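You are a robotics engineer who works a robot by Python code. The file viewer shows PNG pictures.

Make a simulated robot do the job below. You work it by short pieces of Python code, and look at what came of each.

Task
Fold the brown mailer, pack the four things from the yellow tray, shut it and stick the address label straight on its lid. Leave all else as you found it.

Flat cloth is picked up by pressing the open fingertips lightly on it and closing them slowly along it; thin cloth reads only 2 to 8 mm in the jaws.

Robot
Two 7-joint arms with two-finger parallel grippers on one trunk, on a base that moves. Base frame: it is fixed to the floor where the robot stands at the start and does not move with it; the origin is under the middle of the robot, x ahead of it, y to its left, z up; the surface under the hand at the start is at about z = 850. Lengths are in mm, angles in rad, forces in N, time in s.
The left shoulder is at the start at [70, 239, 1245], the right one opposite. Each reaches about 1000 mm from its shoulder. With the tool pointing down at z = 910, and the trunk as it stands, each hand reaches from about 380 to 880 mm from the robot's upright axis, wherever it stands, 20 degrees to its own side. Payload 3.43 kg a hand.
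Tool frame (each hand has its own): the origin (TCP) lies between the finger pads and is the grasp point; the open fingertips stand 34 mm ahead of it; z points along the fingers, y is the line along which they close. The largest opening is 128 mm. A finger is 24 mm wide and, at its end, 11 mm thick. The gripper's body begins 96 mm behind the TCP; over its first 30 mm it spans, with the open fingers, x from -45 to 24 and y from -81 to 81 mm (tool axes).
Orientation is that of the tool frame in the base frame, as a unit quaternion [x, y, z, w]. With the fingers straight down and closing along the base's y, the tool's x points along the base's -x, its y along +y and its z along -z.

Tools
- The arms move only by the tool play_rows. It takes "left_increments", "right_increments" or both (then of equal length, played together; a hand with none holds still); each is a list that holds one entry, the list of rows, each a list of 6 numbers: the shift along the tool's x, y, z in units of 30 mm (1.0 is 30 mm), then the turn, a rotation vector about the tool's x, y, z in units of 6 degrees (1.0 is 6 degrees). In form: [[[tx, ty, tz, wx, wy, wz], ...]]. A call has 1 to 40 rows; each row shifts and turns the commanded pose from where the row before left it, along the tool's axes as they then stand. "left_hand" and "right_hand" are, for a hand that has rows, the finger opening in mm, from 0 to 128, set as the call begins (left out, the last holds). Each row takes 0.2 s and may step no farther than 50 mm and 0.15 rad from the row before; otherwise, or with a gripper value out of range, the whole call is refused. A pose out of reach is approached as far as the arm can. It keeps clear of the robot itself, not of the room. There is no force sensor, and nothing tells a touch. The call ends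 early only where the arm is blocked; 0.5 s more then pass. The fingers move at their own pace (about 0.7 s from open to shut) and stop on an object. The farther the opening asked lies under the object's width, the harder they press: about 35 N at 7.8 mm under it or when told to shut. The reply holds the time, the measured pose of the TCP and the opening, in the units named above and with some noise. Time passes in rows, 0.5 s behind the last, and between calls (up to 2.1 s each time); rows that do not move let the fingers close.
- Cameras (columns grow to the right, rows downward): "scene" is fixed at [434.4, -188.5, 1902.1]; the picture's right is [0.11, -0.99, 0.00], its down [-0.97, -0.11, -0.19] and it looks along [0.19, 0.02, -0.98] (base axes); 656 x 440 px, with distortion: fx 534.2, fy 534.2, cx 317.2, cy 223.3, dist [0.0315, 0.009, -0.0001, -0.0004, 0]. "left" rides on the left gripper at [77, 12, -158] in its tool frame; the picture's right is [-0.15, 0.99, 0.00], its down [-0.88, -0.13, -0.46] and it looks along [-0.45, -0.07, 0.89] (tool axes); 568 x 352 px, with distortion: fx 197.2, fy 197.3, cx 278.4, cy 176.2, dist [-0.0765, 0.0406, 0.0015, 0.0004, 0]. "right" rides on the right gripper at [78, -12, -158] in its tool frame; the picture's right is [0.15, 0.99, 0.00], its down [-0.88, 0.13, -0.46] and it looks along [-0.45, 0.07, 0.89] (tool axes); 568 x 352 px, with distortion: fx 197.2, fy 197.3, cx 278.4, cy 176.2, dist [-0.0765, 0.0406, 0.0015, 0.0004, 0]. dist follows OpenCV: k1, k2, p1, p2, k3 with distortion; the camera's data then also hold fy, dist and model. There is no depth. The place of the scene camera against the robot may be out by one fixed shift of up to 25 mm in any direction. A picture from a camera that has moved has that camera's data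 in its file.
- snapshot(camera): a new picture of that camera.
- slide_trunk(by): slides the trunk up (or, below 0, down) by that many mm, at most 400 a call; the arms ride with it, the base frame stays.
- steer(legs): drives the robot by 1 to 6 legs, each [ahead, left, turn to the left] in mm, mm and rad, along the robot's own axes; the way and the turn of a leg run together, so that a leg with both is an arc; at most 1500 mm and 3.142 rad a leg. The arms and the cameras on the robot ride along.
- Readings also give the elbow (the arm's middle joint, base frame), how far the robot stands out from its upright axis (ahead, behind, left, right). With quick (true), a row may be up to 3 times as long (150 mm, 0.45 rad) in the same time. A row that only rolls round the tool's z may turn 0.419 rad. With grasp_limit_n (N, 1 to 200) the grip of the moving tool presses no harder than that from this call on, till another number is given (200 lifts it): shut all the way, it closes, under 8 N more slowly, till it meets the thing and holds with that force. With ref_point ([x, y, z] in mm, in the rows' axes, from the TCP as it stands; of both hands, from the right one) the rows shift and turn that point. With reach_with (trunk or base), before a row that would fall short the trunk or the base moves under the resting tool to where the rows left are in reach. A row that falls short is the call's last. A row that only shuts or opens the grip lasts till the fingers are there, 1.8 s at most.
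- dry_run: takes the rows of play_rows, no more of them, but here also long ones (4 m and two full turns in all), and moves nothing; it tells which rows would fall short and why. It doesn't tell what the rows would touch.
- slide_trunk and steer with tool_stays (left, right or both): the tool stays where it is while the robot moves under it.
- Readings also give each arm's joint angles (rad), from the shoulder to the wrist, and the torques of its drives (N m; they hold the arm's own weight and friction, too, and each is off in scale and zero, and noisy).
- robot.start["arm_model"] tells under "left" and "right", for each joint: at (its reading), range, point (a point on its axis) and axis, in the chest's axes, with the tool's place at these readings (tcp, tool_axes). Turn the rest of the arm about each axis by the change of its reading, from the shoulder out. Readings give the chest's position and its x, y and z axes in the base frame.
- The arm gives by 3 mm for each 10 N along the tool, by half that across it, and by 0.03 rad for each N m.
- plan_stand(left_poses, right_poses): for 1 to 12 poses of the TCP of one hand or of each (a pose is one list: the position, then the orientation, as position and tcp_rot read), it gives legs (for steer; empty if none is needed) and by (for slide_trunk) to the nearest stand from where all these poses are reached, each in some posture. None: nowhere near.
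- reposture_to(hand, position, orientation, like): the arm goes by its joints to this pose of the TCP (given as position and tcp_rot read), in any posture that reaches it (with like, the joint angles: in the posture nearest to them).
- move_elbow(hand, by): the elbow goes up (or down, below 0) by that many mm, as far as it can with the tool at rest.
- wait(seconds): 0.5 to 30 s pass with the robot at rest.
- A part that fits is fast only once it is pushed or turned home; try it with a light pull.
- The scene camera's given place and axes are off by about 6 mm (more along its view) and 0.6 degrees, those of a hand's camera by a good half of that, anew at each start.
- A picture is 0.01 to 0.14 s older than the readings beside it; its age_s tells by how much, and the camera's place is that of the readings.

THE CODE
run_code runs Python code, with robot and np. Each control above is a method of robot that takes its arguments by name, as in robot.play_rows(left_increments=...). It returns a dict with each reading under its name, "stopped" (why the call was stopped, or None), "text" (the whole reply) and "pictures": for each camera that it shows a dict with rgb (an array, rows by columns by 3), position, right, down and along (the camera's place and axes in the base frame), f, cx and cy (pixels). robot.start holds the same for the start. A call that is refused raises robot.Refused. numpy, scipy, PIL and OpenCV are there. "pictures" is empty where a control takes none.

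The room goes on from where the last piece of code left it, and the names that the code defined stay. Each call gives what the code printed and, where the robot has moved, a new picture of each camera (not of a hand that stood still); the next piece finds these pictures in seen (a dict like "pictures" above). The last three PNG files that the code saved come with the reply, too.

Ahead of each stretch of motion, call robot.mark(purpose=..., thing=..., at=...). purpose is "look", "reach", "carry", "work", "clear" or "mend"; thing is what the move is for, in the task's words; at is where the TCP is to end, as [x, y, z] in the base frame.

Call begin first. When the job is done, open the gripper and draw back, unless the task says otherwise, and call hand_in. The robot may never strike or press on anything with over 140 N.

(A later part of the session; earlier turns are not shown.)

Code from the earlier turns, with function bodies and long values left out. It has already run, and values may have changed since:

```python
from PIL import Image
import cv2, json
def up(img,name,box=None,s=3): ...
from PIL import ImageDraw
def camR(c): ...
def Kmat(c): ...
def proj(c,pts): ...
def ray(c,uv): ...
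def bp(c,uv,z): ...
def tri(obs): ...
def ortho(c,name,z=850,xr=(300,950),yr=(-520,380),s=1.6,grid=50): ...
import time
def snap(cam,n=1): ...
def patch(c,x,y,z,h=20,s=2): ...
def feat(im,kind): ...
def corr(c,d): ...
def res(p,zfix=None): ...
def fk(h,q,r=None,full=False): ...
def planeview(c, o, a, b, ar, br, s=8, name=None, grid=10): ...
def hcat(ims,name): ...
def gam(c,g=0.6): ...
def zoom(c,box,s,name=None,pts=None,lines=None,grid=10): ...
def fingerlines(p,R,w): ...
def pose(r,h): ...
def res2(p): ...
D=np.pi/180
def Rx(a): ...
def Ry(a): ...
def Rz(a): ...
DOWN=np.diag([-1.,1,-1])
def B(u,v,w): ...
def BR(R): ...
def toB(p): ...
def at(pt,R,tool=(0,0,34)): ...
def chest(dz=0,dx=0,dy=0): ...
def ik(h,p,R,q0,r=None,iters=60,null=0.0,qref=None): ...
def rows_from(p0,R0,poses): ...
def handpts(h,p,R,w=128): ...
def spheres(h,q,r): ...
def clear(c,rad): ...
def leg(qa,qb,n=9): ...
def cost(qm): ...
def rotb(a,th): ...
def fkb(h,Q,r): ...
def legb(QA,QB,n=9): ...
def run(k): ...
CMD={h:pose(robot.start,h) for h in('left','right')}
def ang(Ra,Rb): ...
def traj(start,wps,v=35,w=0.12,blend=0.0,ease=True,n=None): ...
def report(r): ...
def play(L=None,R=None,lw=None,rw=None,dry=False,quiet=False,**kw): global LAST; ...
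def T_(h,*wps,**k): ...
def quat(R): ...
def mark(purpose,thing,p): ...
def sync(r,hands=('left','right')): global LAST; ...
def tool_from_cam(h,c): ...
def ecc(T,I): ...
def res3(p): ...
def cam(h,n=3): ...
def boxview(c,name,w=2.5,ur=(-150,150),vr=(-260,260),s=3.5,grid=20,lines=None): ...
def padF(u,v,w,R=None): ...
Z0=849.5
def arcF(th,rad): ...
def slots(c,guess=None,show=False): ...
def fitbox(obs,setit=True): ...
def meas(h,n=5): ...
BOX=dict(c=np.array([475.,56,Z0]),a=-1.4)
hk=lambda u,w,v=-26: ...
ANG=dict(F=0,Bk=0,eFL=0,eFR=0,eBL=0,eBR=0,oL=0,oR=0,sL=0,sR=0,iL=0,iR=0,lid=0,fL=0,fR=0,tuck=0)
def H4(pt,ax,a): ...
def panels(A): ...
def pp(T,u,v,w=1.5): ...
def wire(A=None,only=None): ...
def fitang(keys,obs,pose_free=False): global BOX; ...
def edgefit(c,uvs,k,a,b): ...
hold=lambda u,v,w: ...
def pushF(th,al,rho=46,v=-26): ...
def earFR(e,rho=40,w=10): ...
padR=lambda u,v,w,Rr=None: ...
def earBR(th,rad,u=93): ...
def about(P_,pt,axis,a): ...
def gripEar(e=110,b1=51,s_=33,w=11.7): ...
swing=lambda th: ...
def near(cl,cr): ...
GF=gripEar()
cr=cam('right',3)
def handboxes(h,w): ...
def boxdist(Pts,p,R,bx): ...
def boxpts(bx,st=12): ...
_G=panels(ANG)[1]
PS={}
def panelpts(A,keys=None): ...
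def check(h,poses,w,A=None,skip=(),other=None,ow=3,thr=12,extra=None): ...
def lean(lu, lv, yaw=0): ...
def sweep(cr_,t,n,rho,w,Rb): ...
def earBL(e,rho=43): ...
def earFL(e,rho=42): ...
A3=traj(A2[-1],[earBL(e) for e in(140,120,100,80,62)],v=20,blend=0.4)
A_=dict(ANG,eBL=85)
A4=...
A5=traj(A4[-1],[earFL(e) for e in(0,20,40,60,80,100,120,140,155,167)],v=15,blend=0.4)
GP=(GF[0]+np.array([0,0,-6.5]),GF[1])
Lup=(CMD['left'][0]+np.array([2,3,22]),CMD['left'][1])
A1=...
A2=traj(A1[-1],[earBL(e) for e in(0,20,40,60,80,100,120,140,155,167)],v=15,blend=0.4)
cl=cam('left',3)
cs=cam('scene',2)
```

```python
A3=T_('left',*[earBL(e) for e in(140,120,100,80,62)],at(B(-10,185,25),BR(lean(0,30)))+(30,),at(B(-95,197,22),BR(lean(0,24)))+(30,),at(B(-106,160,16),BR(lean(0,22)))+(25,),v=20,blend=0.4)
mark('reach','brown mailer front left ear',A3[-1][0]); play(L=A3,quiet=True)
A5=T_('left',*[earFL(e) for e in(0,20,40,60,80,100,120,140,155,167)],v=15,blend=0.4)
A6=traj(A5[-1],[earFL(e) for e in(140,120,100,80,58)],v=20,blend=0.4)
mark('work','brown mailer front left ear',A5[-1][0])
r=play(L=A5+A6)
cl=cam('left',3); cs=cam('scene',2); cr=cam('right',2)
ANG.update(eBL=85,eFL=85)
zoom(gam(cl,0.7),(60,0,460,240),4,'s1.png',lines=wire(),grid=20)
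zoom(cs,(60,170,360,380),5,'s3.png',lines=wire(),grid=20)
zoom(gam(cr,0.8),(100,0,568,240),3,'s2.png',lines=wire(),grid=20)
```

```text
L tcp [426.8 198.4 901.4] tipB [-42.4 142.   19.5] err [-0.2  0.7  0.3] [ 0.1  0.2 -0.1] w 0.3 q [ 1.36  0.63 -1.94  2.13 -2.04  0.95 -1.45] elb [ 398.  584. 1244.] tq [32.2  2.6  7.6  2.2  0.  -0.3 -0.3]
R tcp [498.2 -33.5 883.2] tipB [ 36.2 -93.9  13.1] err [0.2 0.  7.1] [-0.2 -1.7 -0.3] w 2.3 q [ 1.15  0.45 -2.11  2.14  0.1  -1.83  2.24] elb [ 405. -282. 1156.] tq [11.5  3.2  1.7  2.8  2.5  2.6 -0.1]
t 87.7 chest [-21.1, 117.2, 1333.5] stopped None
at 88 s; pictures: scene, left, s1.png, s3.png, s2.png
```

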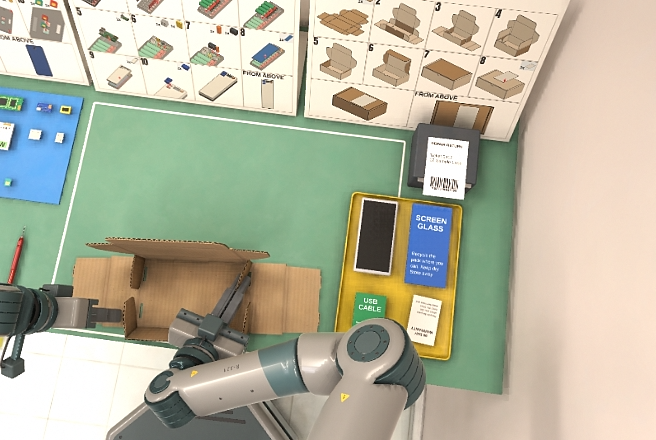

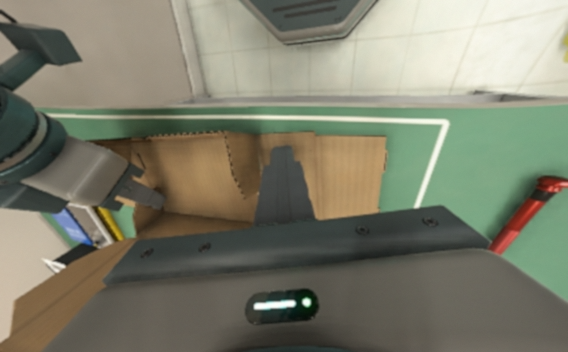

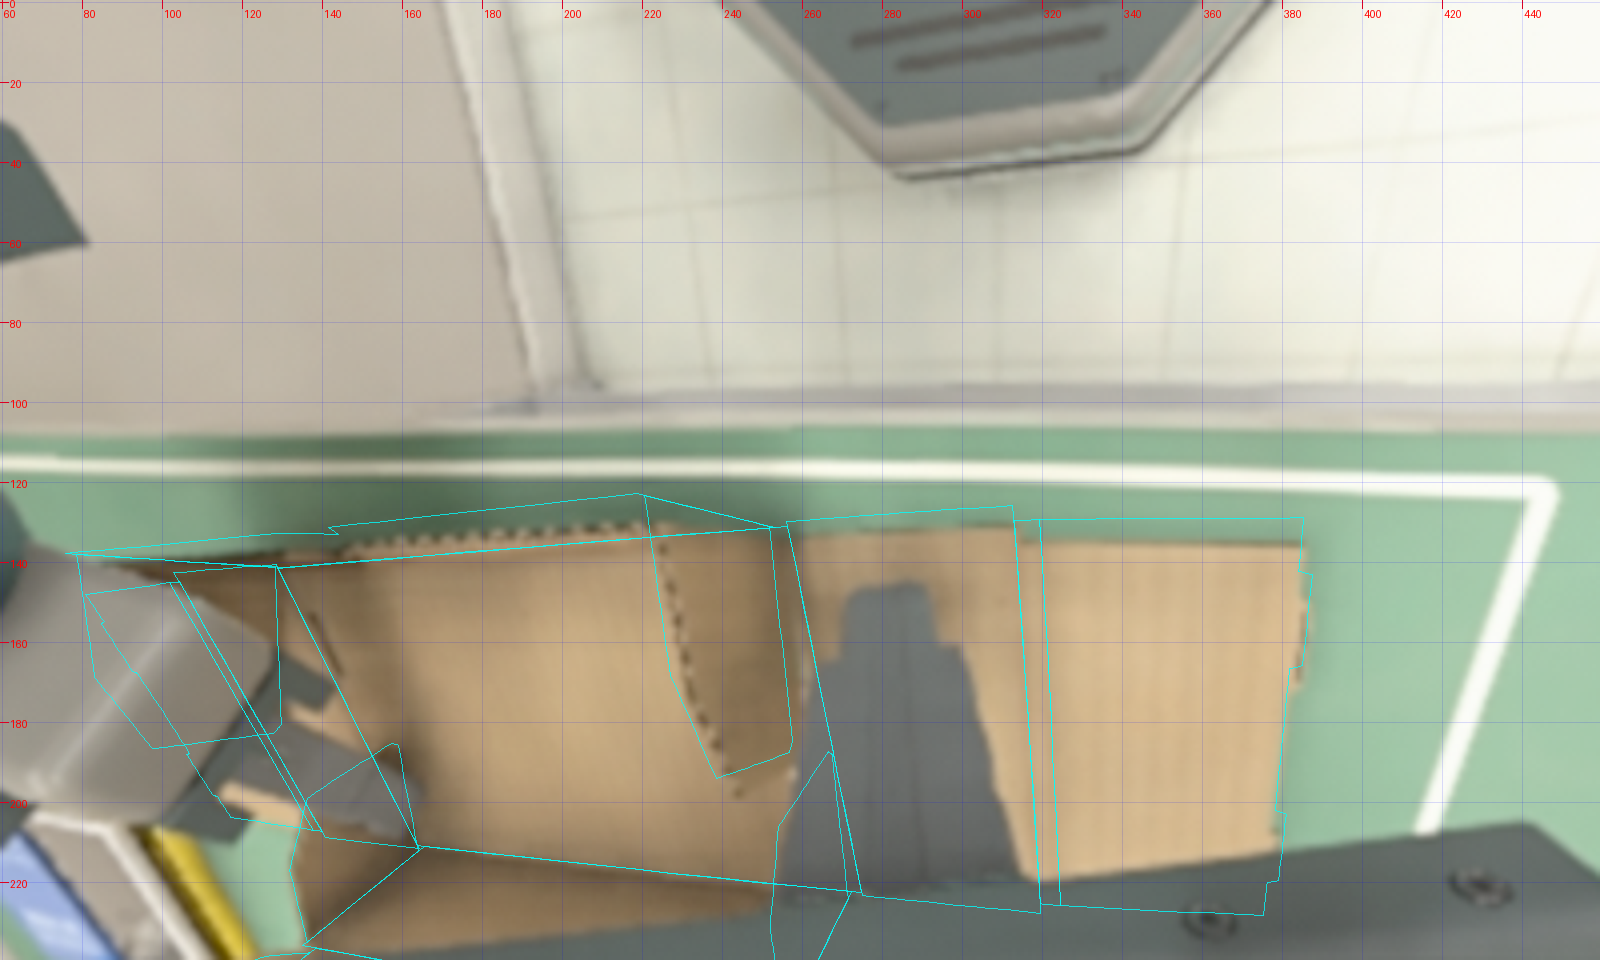

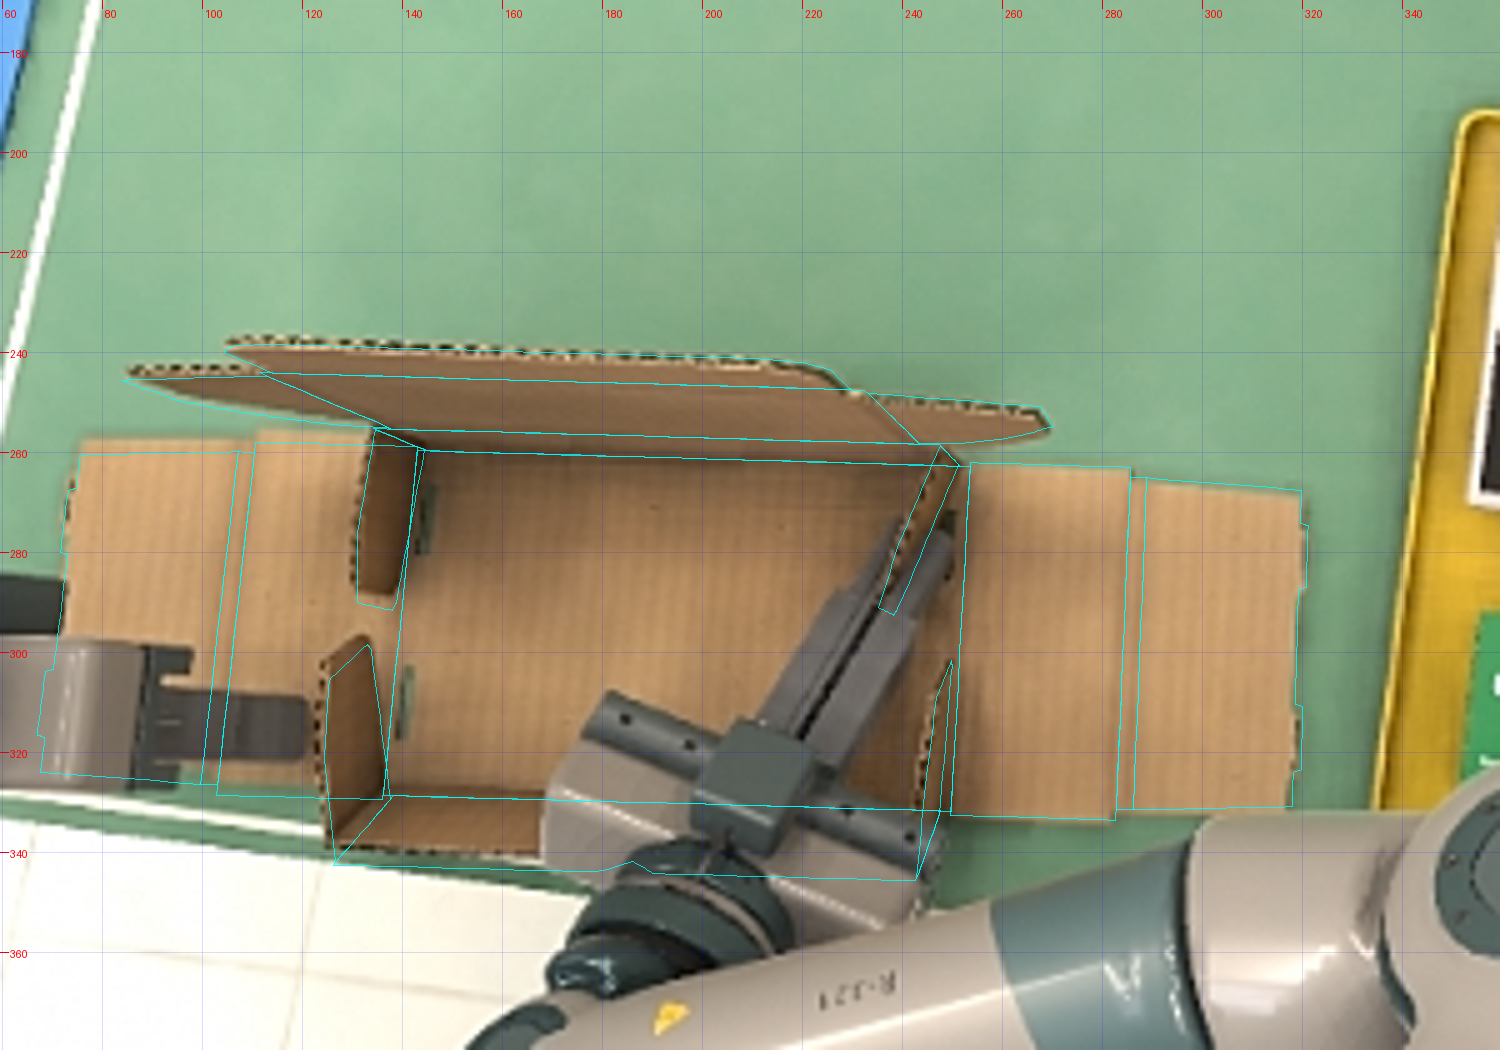

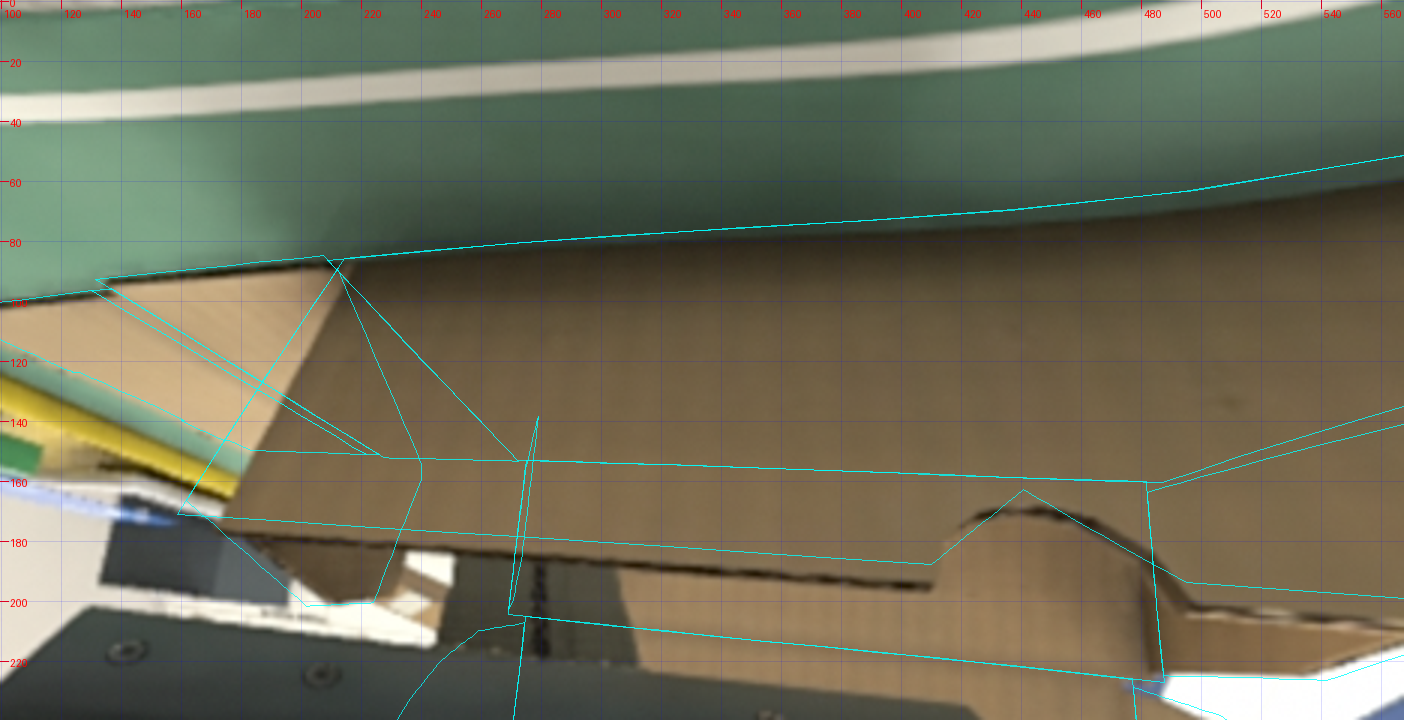

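```python
obs=[(cs,(76,257.2),'iL',(61,239.5)),(cs,(111,255.5),'oL',(68,172)),(cs,(320.3,267.6),'iR',(61,-239.5)),(cs,(318,331),'iR',(-61,-239.5)),(cl,(385.5,135.5),'iL',(-61,239.5)),(cl,(313,130.3),'oL',(-68,172)),
(cl,(224,130.5),'F',(-130,104.7)),(cs,(126,339.5),'F',(-130,104.7)),(cl,(244,197.5),'eFL',(-112,168)),(cs,(124,303),'eFL',(-112,168)),(cs,(130.5,287.5),'eBL',(112,168))]+edgefit(cr,[(240,181),(380,193.5)],'F',(-130,-100),(-130,100))
fitang(['F','eFL','eBL'],obs,True)
# planar quasi-static model of one side wall (v outward, w up)
LS=np.array([63.3,6.5,61.]); KS=np.array([3.06,2.9,2.9])/D
def chain(q):
    a=np.cumsum(q); P_=[np.array([108.7,1.5])]
    for L_,x in zip(LS,a): P_.append(P_[-1]+L_*np.array([np.cos(x),np.sin(x)]))
    return np.array(P_),a
def fingers(C,al,W):
    # C: pad corner of the inner (pushing) finger; hand leans outward by al
    up_=np.array([np.sin(al*D),np.cos(al*D)]); out=np.array([np.cos(al*D),-np.sin(al*D)]); C=np.array(C,float); O=C+W*out
    return [(C,up_,-out),(O,up_,out)]
def simroll(path,q0,mu_h=0.35,mu_p=1.0,ear=(105.5,67.5),n=60,show=None):
    q=np.array(q0,float); qm=q.copy()*0; anch={}; hist=[]
    S=[]
    for a,b in zip(path[:-1],path[1:]): S+=list(np.linspace(a,b,n,endpoint=False))
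    S.append(np.array(path[-1],float)); earw=ear[1]
    def forces(q,st,commit=False):
        P_,a=chain(q); rest=0.55*np.maximum(np.maximum(qm,q)-12*D,0); tau=-KS*(q-rest); info=[]
        def app(i,p,F):
            for j in range(i+1): r=p-P_[j]; tau[j]+=r[0]*F[1]-r[1]*F[0]
        tau[0]-=2e5*max(q[0]-90.7*D,0); tau[0]+=2e5*max(-q[0],0)
        for j in(1,2): tau[j]-=2e4*max(q[j]-115*D,0)
        new={}
        def fr(key,s,N,mu):
            s0=anch.get(key,s); T=np.clip(-8*(s-s0),-mu*N,mu*N); new[key]=s+T/8; return T
        for fi,(C,up_,bk) in enumerate(fingers(st[:2],st[2],st[3])):
            for i in(0,2):
                t=np.array([np.cos(a[i]),np.sin(a[i])]); nn=np.array([t[1],-t[0]])
                for ci,(pt,mu) in enumerate(((C,mu_p),(C+9*bk+0.5*up_,mu_h),(C+11*bk+2*up_,mu_h))):
                    s=(pt-P_[i])@t; d=1.5-(pt-P_[i])@nn
                    if 0<s<LS[i] and 0<d<5:
                        N=4*d; T=fr((fi,i,ci),s,N,mu); app(i,pt,-nn*N-t*T); info.append((fi,i,ci,round(s),round(N,1)))
            for k,(i,pt) in enumerate(((2,P_[3]),(0,P_[1]),(2,P_[2]))):
                x=(pt-C)@bk; s=(pt-C)@up_
                if s>0.5 and -1.5<x<12.5:
                    if x>5.5: N=4*(12.5-x); dn=bk; mu=mu_h
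                    else: N=4*(x+1.5); dn=-bk; mu=mu_p
                    T=fr((fi,'e',k),s,N,mu); app(i,pt,dn*N+up_*T); info.append((fi,'edge',k,round(s),round(N,1)))
        e=np.array([ear[0],earw]); Fe=0
        for i in(1,2):
            t=np.array([np.cos(a[i]),np.sin(a[i])]); nn=np.array([t[1],-t[0]]); s=(e-P_[i])@t; d=1.5+(e-P_[i])@nn
            if 0<s<LS[i] and 0<d<9 and nn[1]>0.2:
                N=min(0.6*d,3)+8*max(d-4.2,0)*(nn[1]); T=fr(('ear',i),s,N,0.35); app(i,e,nn*N+t*T); info.append(('ear',i,round(s),round(N,1)))
        if commit: anch.clear(); anch.update(new)
        return tau,info
    for k,st in enumerate(S):
        for it in range(25):
            tau,_=forces(q,st)
            if np.abs(tau).max()<0.5: break
            J=np.array([(forces(q+1e-5*np.eye(3)[j],st)[0]-tau)/1e-5 for j in range(3)]).T; Hs=-(J+J.T)/2; w_,V=np.linalg.eigh(Hs)
            dq=V@((V.T@tau)/np.maximum(np.abs(w_),150)); q=q+dq*min(1,0.012/np.abs(dq).max())*0.8
        _,info=forces(q,st,True); qm=np.maximum(qm,q)
        if k%n==0: print(np.round(st),(q/D).round(0),info); hist.append((q.copy(),st))
    if show:
        im=Image.new('RGB',(1400,760),'white'); d=ImageDraw.Draw(im); X=lambda p:(1350-(p[0]-20)*5,740-p[1]*5)
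        for k,(q_,st) in enumerate(hist):
            col=tuple(int(c) for c in cv2.applyColorMap(np.uint8([[k*255//len(hist)]]),cv2.COLORMAP_JET)[0,0]); d.line([X(p) for p in chain(q_)[0]],fill=col,width=5)
            for C,up_,bk in fingers(st[:2],st[2],st[3]): d.line([X(C+35*up_),X(C),X(C+11*bk),X(C+11*bk+35*up_)],fill=col,width=1)
        im.save(show)
    return q
#      pad corner v,w, lean, opening
path=[(238,12,50,0),(226,22,50,0),(214,48,45,0),(196,72,42,0),(174,90,40,0),(148,99,38,0),(126,98,36,20),(106,93,34,45),(90,83,32,45),(78,70,28,45),(74,56,20,45),(76,42,10,45),(82,30,4,45),(92,24,0,45),(99,22,0,45)]
t=time.time(); simroll(path,[17*D,0,0],n=25,show='s1.png'); print(time.time()-t)
```

```text
{'F': 69.9, 'eFL': 82.5, 'eBL': 83.9} {'c': array([483.249,  50.422, 849.5  ]), 'a': np.float64(3.736728604612242)} res [ 0.2  0.5  0.3  0.1 -0.2  0.3 -0.6  0.2  0.5 -0.8  1.1  0.  -2.4  0.5 -0.5 -0.8  0.4  1.5  0.3 -1.1 -0.1  0.4  0.1  1.8]
[238.  12.  50.   0.] [7. 4. 4.] [(0, 'edge', 0, 9, np.float64(0.2))]
[226.  22.  50.   0.] [12.  7.  6.] [(0, 'edge', 0, 18, np.float64(0.3))]
[214.  48.  45.   0.] [23.  9.  8.] [(0, 'edge', 0, 19, np.float64(0.4))]
[196.  72.  42.   0.] [37. 11.  9.] [(0, 2, 2, 45, np.float64(0.6))]
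[174.  90.  40.   0.] [48. 15. 12.] [(0, 2, 2, 46, np.float64(0.7))]
[148.  99.  38.   0.] [58. 21. 16.] [(0, 2, 2, 46, np.float64(0.9))]
[126.  98.  36.  20.] [63. 29. 24.] [(0, 2, 1, 43, np.float64(1.2))]
[106.  93.  34.  45.] [71. 35. 29.] [(0, 2, 1, 42, np.float64(1.3))]
[90. 83. 32. 45.] [77. 44. 35.] [(0, 2, 0, 33, np.float64(2.0))]
[78. 70. 28. 45.] [84. 53. 42.] [(0, 2, 0, 33, np.float64(2.3)), ('ear', 2, 5, np.float64(0.1))]
[74. 56. 20. 45.] [89. 63. 51.] [(0, 2, 0, 33, np.float64(2.6)), ('ear', 1, 6, np.float64(1.0))]
[76. 42. 10. 45.] [87. 74. 59.] [(0, 2, 0, 39, np.float64(3.0))]
[82. 30.  4. 45.] [85. 84. 66.] [(0, 2, 0, 44, np.float64(2.9))]
[92. 24.  0. 45.] [81. 95. 69.] [(0, 2, 0, 45, np.float64(2.7)), ('ear', 2, 0, np.float64(18.4))]
[99. 22.  0. 45.] [57. 85. 82.] [(0, 2, 0, 53, np.float64(2.4)), (1, 'edge', 1, 33, np.float64(1.2))]
4.233957529067993
at 88 s; pictures: s1.png
```

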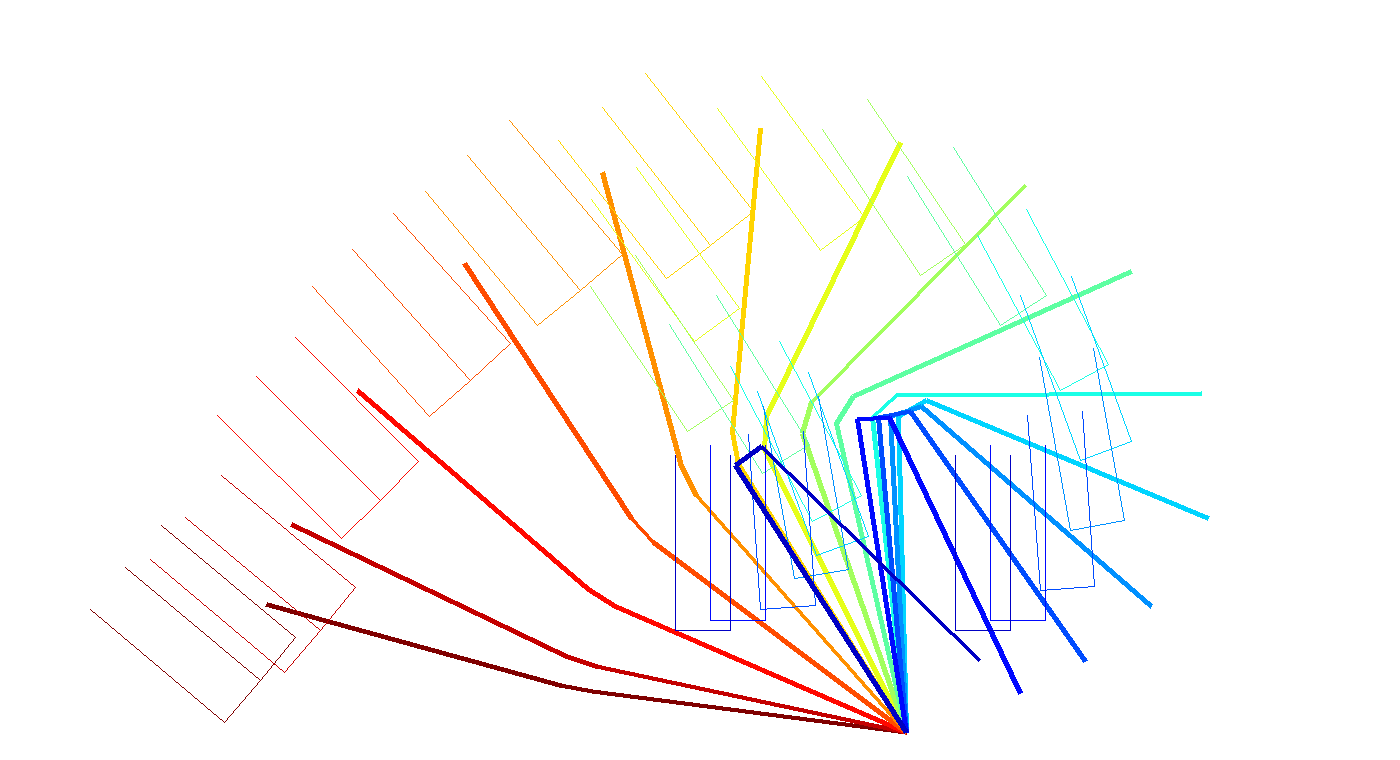

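```python
path=[(228,14,50,0),(214,46,45,0),(198,62,45,45),(188,75,42,45),(170,87,40,45),(147,94,38,45),(125,93,36,45),(105,88,35,45),(89,79,34,45),(78,68,30,45),(74,55,21,45),(75,42,11,45)]
import io,contextlib
for ks,mh,mp in [((3.06,2.9,2.9),.35,1),((3.06,1.3,1.3),.35,1),((3.06,6,6),.35,1),((3.06,2.9,2.9),.15,.35),((3.06,1.3,1.3),.25,.4)]:
    KS=np.array(ks)/D; f=io.StringIO()
    with contextlib.redirect_stdout(f): simroll(path,[22*D,0,0],mh,mp,n=14,show='s1.png' if ks[1]==1.3 and mp==1 else None)
    print(ks,mh,mp); print('\n'.join(f.getvalue().replace('np.float64','').split('\n')[2::1]))
KS=np.array([3.06,2.9,2.9])/D
def rollL(v,w,al,W,u=-3): return at(B(u,v,w),BR(lean(0,al)),(0,-W/2-0.5,34))
check('left',[rollL(*p) for p in path[2:]]+[rollL(80,28,0,45)],45,skip=('oL','sL','iL'))
```

```text
(3.06, 2.9, 2.9) 0.35 1
[198.  62.  45.  45.] [33. 11.  9.] [(0, 2, 2, 40, (0.7))]
[188.  75.  42.  45.] [41. 11. 10.] [(0, 2, 2, 41, (0.7))]
[170.  87.  40.  45.] [50. 16. 12.] [(0, 2, 2, 41, (0.8))]
[147.  94.  38.  45.] [58. 22. 18.] [(0, 2, 2, 41, (1.0))]
[125.  93.  36.  45.] [63. 31. 25.] [(0, 2, 1, 39, (1.4))]
[105.  88.  35.  45.] [71. 38. 30.] [(0, 2, 0, 30, (1.5)), (0, 2, 1, 39, (3.1))]
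[89. 79. 34. 45.] [79. 47. 36.] [(0, 2, 0, 30, (2.2))]
[78. 68. 30. 45.] [86. 54. 43.] [(0, 2, 0, 30, (2.5)), ('ear', 2, 3, (0.2))]
[74. 55. 21. 45.] [91. 65. 50.] [(0, 2, 0, 31, (2.7)), ('ear', 1, 3, (1.8))]
[75. 42. 11. 45.] [87. 74. 59.] [(0, 2, 0, 40, (2.5))]

(3.06, 1.3, 1.3) 0.35 1
[198.  62.  45.  45.] [21. 25. 20.] [(0, 2, 2, 46, (0.4))]
[188.  75.  42.  45.] [23. 32. 26.] [(0, 2, 2, 54, (0.5))]
[170.  87.  40.  45.] [28. 37. 31.] [(0, 2, 2, 59, (1.2))]
[147.  94.  38.  45.] [37. 41. 34.] [(0, 2, 1, 58, (0.4)), (0, 'edge', 0, 1, (0.3))]
[125.  93.  36.  45.] [43. 48. 39.] [(0, 2, 1, 60, (0.4))]
[105.  88.  35.  45.] [35. 58. 45.] [(1, 2, 0, 26, (1.3))]
[89. 79. 34. 45.] [25. 73. 58.] [(1, 2, 1, 35, (2.7))]
[78. 68. 30. 45.] [21. 77. 69.] [(1, 2, 1, 43, (0.9))]
[74. 55. 21. 45.] [19. 80. 72.] [(1, 2, 1, 43, (1.2))]
[75. 42. 11. 45.] [13. 78. 78.] [(1, 2, 0, 52, (1.0))]

(3.06, 6, 6) 0.35 1
[198.  62.  45.  45.] [37.  5.  4.] [(0, 2, 2, 39, (0.7))]
[188.  75.  42.  45.] [45.  6.  5.] [(0, 2, 2, 40, (0.7))]
[170.  87.  40.  45.] [56.  7.  6.] [(0, 2, 2, 39, (0.9))]
[147.  94.  38.  45.] [68.  8.  7.] [(0, 2, 2, 36, (1.2))]
[125.  93.  36.  45.] [80.  9.  7.] [(0, 2, 2, 31, (1.4))]
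[105.  88.  35.  45.] [91. 13. 10.] [(0, 2, 1, 24, (1.6)), (0, 2, 2, 26, (0.7))]
[89. 79. 34. 45.] [91. 37. 22.] [(0, 2, 0, 17, (4.8)), (0, 2, 1, 26, (0.5)), ('ear', 1, 4, (0.8))]
[78. 68. 30. 45.] [91. 54. 37.] [(0, 2, 0, 25, (5.6)), ('ear', 1, 3, (1.4))]
[74. 55. 21. 45.] [91. 65. 48.] [(0, 2, 0, 31, (5.5)), ('ear', 1, 3, (1.8))]
[75. 42. 11. 45.] [91. 74. 58.] [(0, 2, 0, 36, (5.4)), ('ear', 1, 3, (2.1))]

(3.06, 2.9, 2.9) 0.15 0.35
[198.  62.  45.  45.] [33. 10.  9.] [(0, 2, 2, 40, (0.6))]
[188.  75.  42.  45.] [41. 11. 10.] [(0, 2, 2, 41, (0.7))]
[170.  87.  40.  45.] [50. 15. 12.] [(0, 2, 2, 41, (0.8))]
[147.  94.  38.  45.] [58. 22. 17.] [(0, 2, 2, 41, (1.0))]
[125.  93.  36.  45.] [64. 31. 25.] [(0, 2, 1, 39, (1.3))]
[105.  88.  35.  45.] [68. 41. 33.] [(0, 2, 0, 34, (0.8)), (0, 2, 1, 43, (0.8))]
[89. 79. 34. 45.] [75. 49. 39.] [(0, 2, 0, 34, (2.1))]
[78. 68. 30. 45.] [81. 54. 47.] [(0, 2, 0, 36, (2.3)), (1, 0, 0, 45, (1.1)), ('ear', 2, 9, (0.5))]
[74. 55. 21. 45.] [81. 61. 57.] [(0, 2, 0, 42, (2.7)), (1, 0, 0, 38, (0.9)), ('ear', 2, 8, (2.2))]
[75. 42. 11. 45.] [85. 70. 64.] [(0, 2, 0, 42, (2.5)), ('ear', 2, 2, (1.9))]

(3.06, 1.3, 1.3) 0.25 0.4
[198.  62.  45.  45.] [20. 26. 21.] [(0, 2, 2, 47, (0.4))]
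[188.  75.  42.  45.] [21. 32. 27.] [(0, 2, 2, 55, (1.1))]
[170.  87.  40.  45.] [26. 38. 32.] [(0, 2, 2, 60, (0.4)), (0, 'edge', 0, 1, (0.2))]
[147.  94.  38.  45.] [37. 41. 34.] [(0, 2, 1, 58, (0.4)), (0, 'edge', 0, 1, (0.4))]
[125.  93.  36.  45.] [43. 47. 39.] [(0, 2, 1, 61, (2.1))]
[105.  88.  35.  45.] [34. 59. 45.] [(1, 2, 0, 27, (1.3))]
[89. 79. 34. 45.] [22. 70. 61.] [(1, 2, 0, 46, (0.5)), (1, 2, 1, 37, (3.3))]
[78. 68. 30. 45.] [19. 77. 69.] [(1, 2, 1, 45, (1.1))]
[74. 55. 21. 45.] [17. 80. 73.] [(1, 2, 1, 45, (1.1))]
[75. 42. 11. 45.] [12. 78. 78.] [(1, 2, 0, 53, (1.0))]

clear<12: {'tip+/eFL': (2.3, 8), 'tip+/eBL': (3.5, 8)}
at 88 s; pictures: s1.png
```

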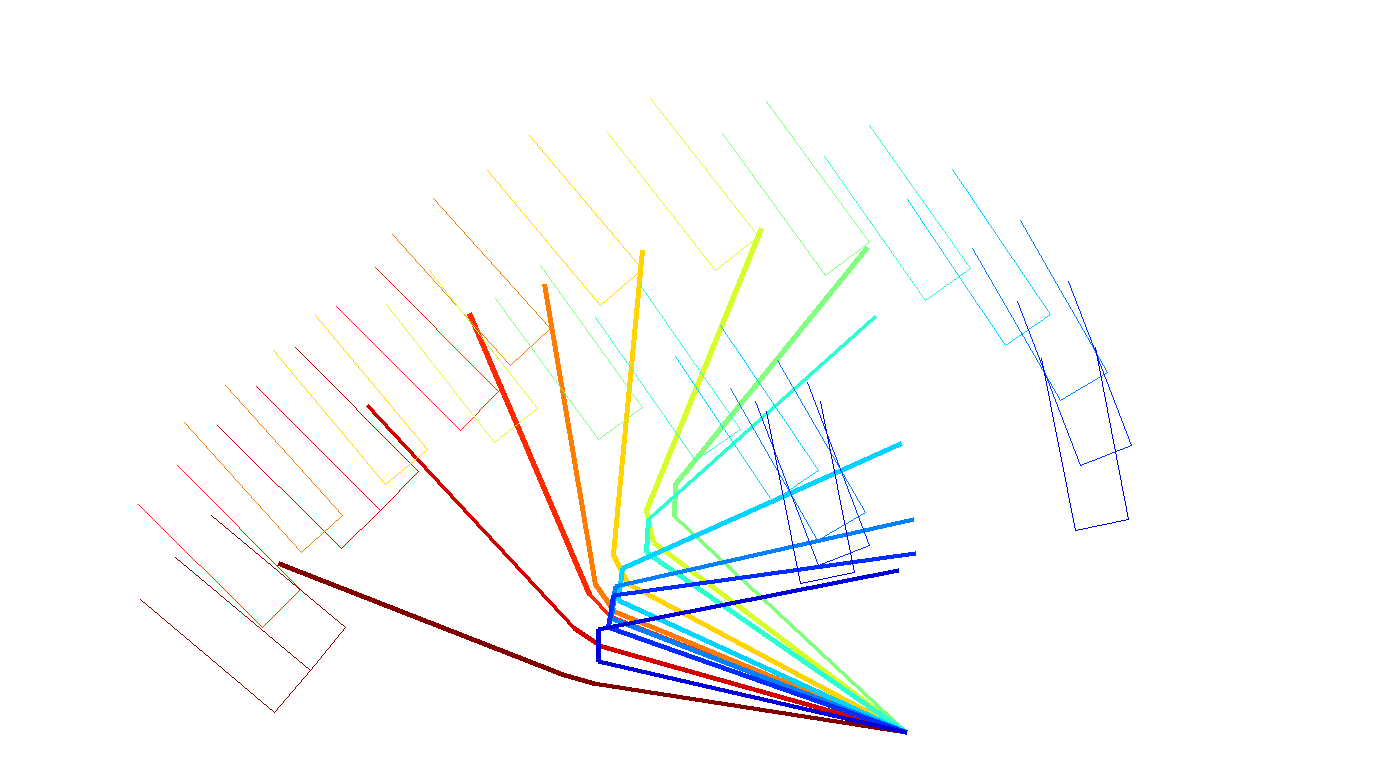

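```python
GP=CMD['right']; uax=Rz(BOX['a'])[:,0]
tiltR=lambda a: about(GP,B(0,-108.7,0),uax,a)
L=T_('left',at(B(-20,200,26),BR(lean(0,34))),rollL(258,17,50,0),v=28,blend=0.4)
R=[GP]*(len(L)-1)+traj(GP,[tiltR(7.5)],n=4)
play(L=L+traj(L[-1],[rollL(*p) for p in path],v=20),R=R,dry=True)
mark('reach','brown mailer left side wall',L[-1][0])
r=play(L=L,R=R)
cl=cam('left',3); cs=cam('scene',2)
tp=lambda pt,a=7.5: about((pt,np.eye(3)),B(0,-108.7,0),uax,a)[0]
zoom(gam(cl,0.7),(60,0,460,240),4,'s1.png',lines=[[tp(p) for p in l] for l in wire(only=['oL','iL','base'])],grid=20)
```

```text
22 rows: every row is in reach
L tcp [461.7 333.8 888.9] tipB [ -3.2 258.2  17.5] err [-0.  -0.2  0.9] [ 0.2  0.2 -0.1] w 0.3 q [ 1.06  1.08 -1.72  1.84 -0.99  0.54 -2.95] elb [ 244.  719. 1218.] tq [25.8  8.6  8.1  3.1  0.5 -0.2 -0.1]
R tcp [496.1 -36.9 885.6] tipB [ 32.7 -94.5  14.6] err [-2.1  0.3  6.6] [-1.1 -1.8 -0.4] w 2.3 q [ 1.15  0.51 -2.09  2.18  0.06 -1.73  2.29] elb [ 392. -309. 1159.] tq [11.9  3.9  2.3  3.9  2.1  2.5  0.1]
t 90.9 chest [-20.4, 117.6, 1333.3] stopped None
at 91 s; pictures: scene, right, left, s1.png
```

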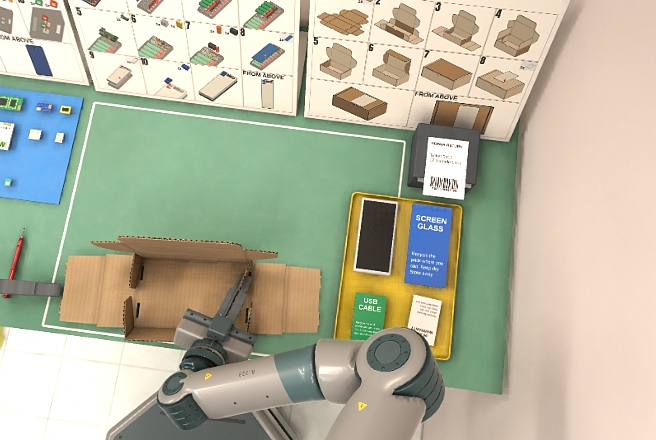

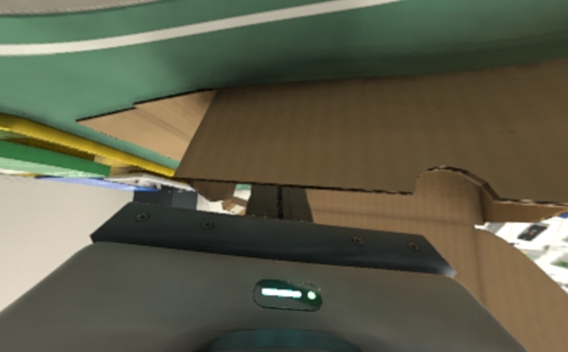

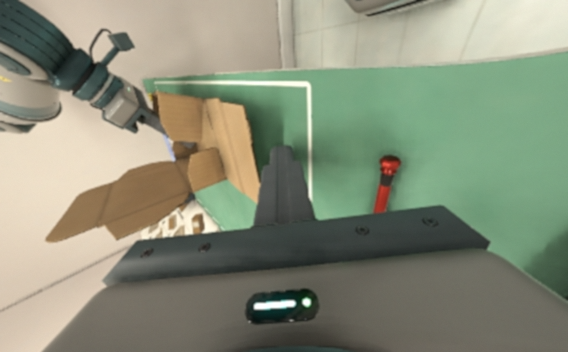

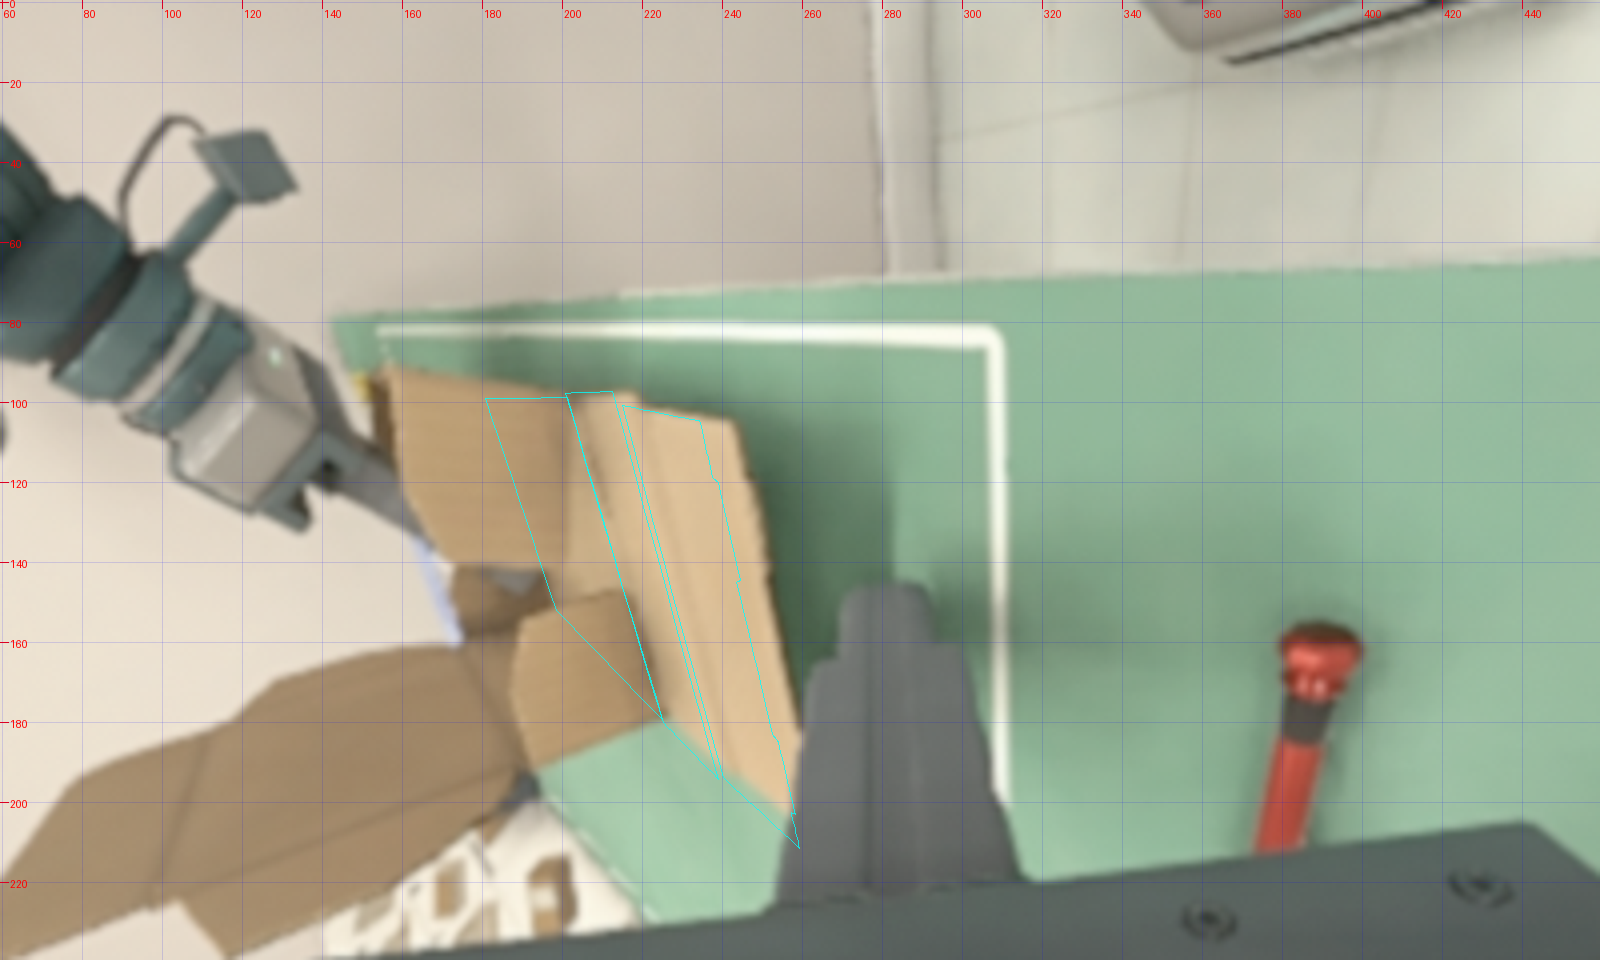

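```python
zoom(cs,(40,230,160,350),10,'s3.png',grid=10)
p,e=tri([(cl,np.array((243.5,104.5))),(cs,np.array((61.5,320.3)))]); print(toB(p),e)
d=ray(cl,[(243.5,104.5),(252,145)]); 
for di in d:
    o=toB(cl['position']); dd=di@Rz(BOX['a']); t=(237-o[1])/dd[1]; print(o+t*dd)
```

```text
[-59.66  234.545  36.587] [array([-0.1, -0.6]), array([-0. , -0.3])]
[-59.374 237.     37.988]
[-19.149 237.     38.079]
at 91 s; pictures: s3.png
```

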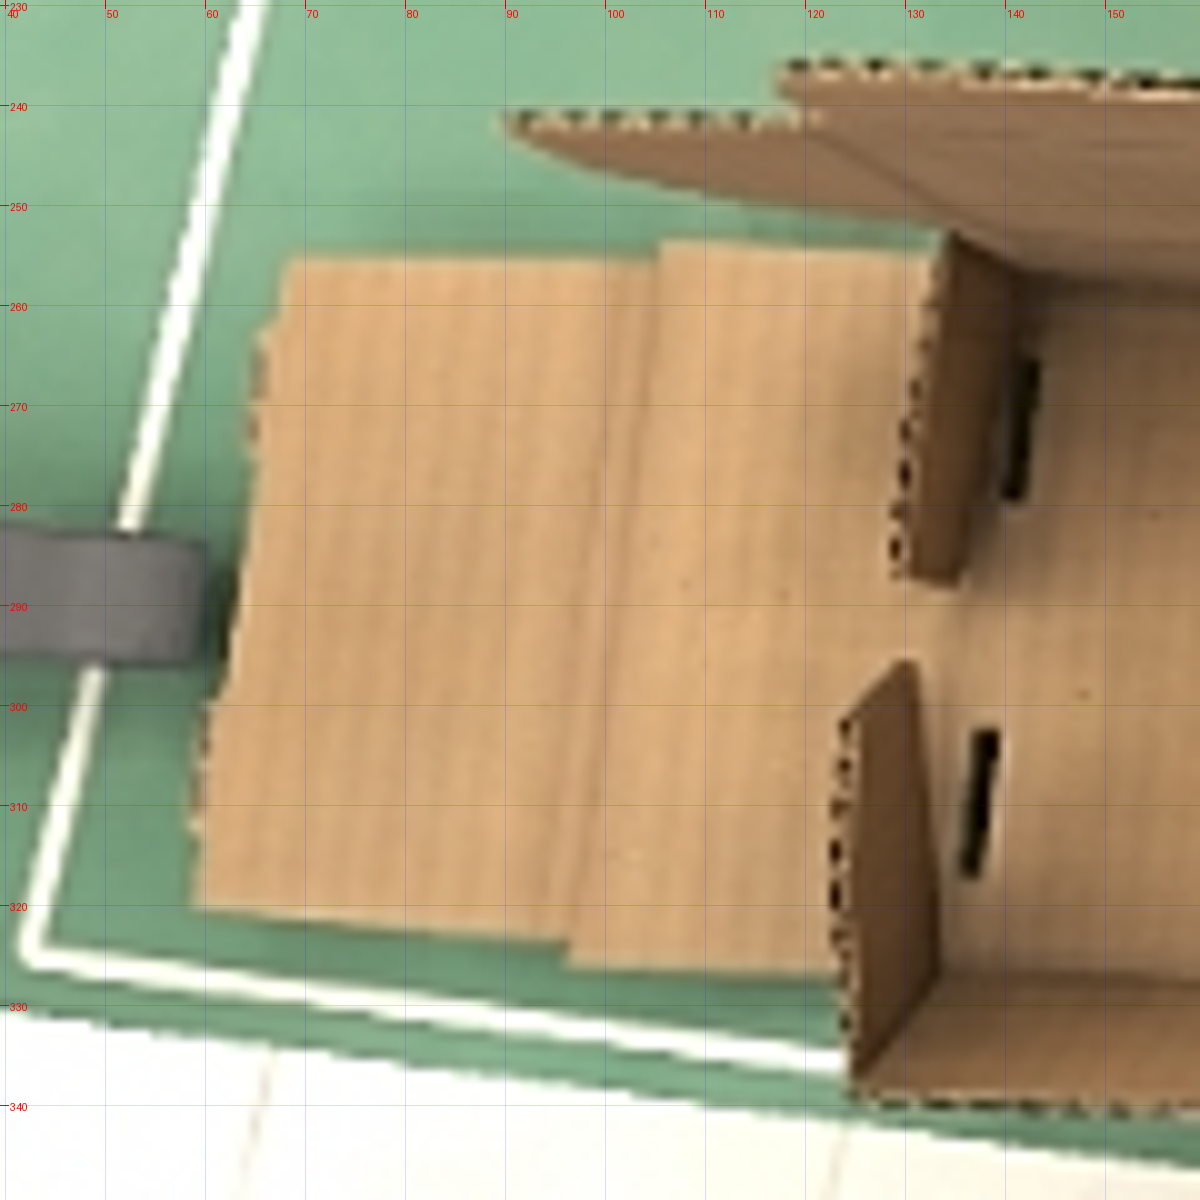

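```python
L=T_('left',rollL(229,14.5,50,0),rollL(214,46,45,0),v=13,blend=0.3)
R=[CMD['right']]*3+traj(CMD['right'],[GP],n=len(L)-3)
mark('work','brown mailer left side wall',rollL(78,68,30,45)[0])
play(L=L,R=R,quiet=True)
L=T_('left',rollL(198,62,45,45),rollL(186,76,42,45),v=14)
r=play(L=L,lw=45)
cl=cam('left',3); cs=cam('scene',2)
ANG.update(oL=42,sL=11,iL=10)
zoom(gam(cl,0.7),(100,40,400,240),5,'s1.png',lines=wire(only=['oL','iL','base','eFL','eBL']),grid=20)
zoom(cs,(30,220,200,360),8,'s3.png',lines=wire(only=['oL','iL','base','eFL','eBL']),grid=10)
```

```text
L tcp [465.4 277.7 935.9] tipB [ -3.1 205.3  61.1] err [-0.1  2.1  0.5] [ 0.2  0.2 -0.1] w 45.4 q [ 1.27  0.99 -1.83  2.01 -1.46  0.56 -2.3 ] elb [ 292.  698. 1246.] tq [28.2  2.3  9.1  3.4  0.6 -0.5 -0.2]
R tcp [497.4 -34.1 882.5] tipB [ 34.1 -94.2  12.3] err [-0.6 -0.6  6.4] [-0.3 -1.6 -0.1] w 2.3 q [ 1.16  0.44 -2.12  2.14  0.1  -1.82  2.25] elb [ 403. -284. 1158.] tq [11.7  3.4  2.4  3.6  2.3  2.9 -0.1]
t 94.0 chest [-20.4, 117.7, 1333.0] stopped None
at 94 s; pictures: scene, right, left, s1.png, s3.png
```

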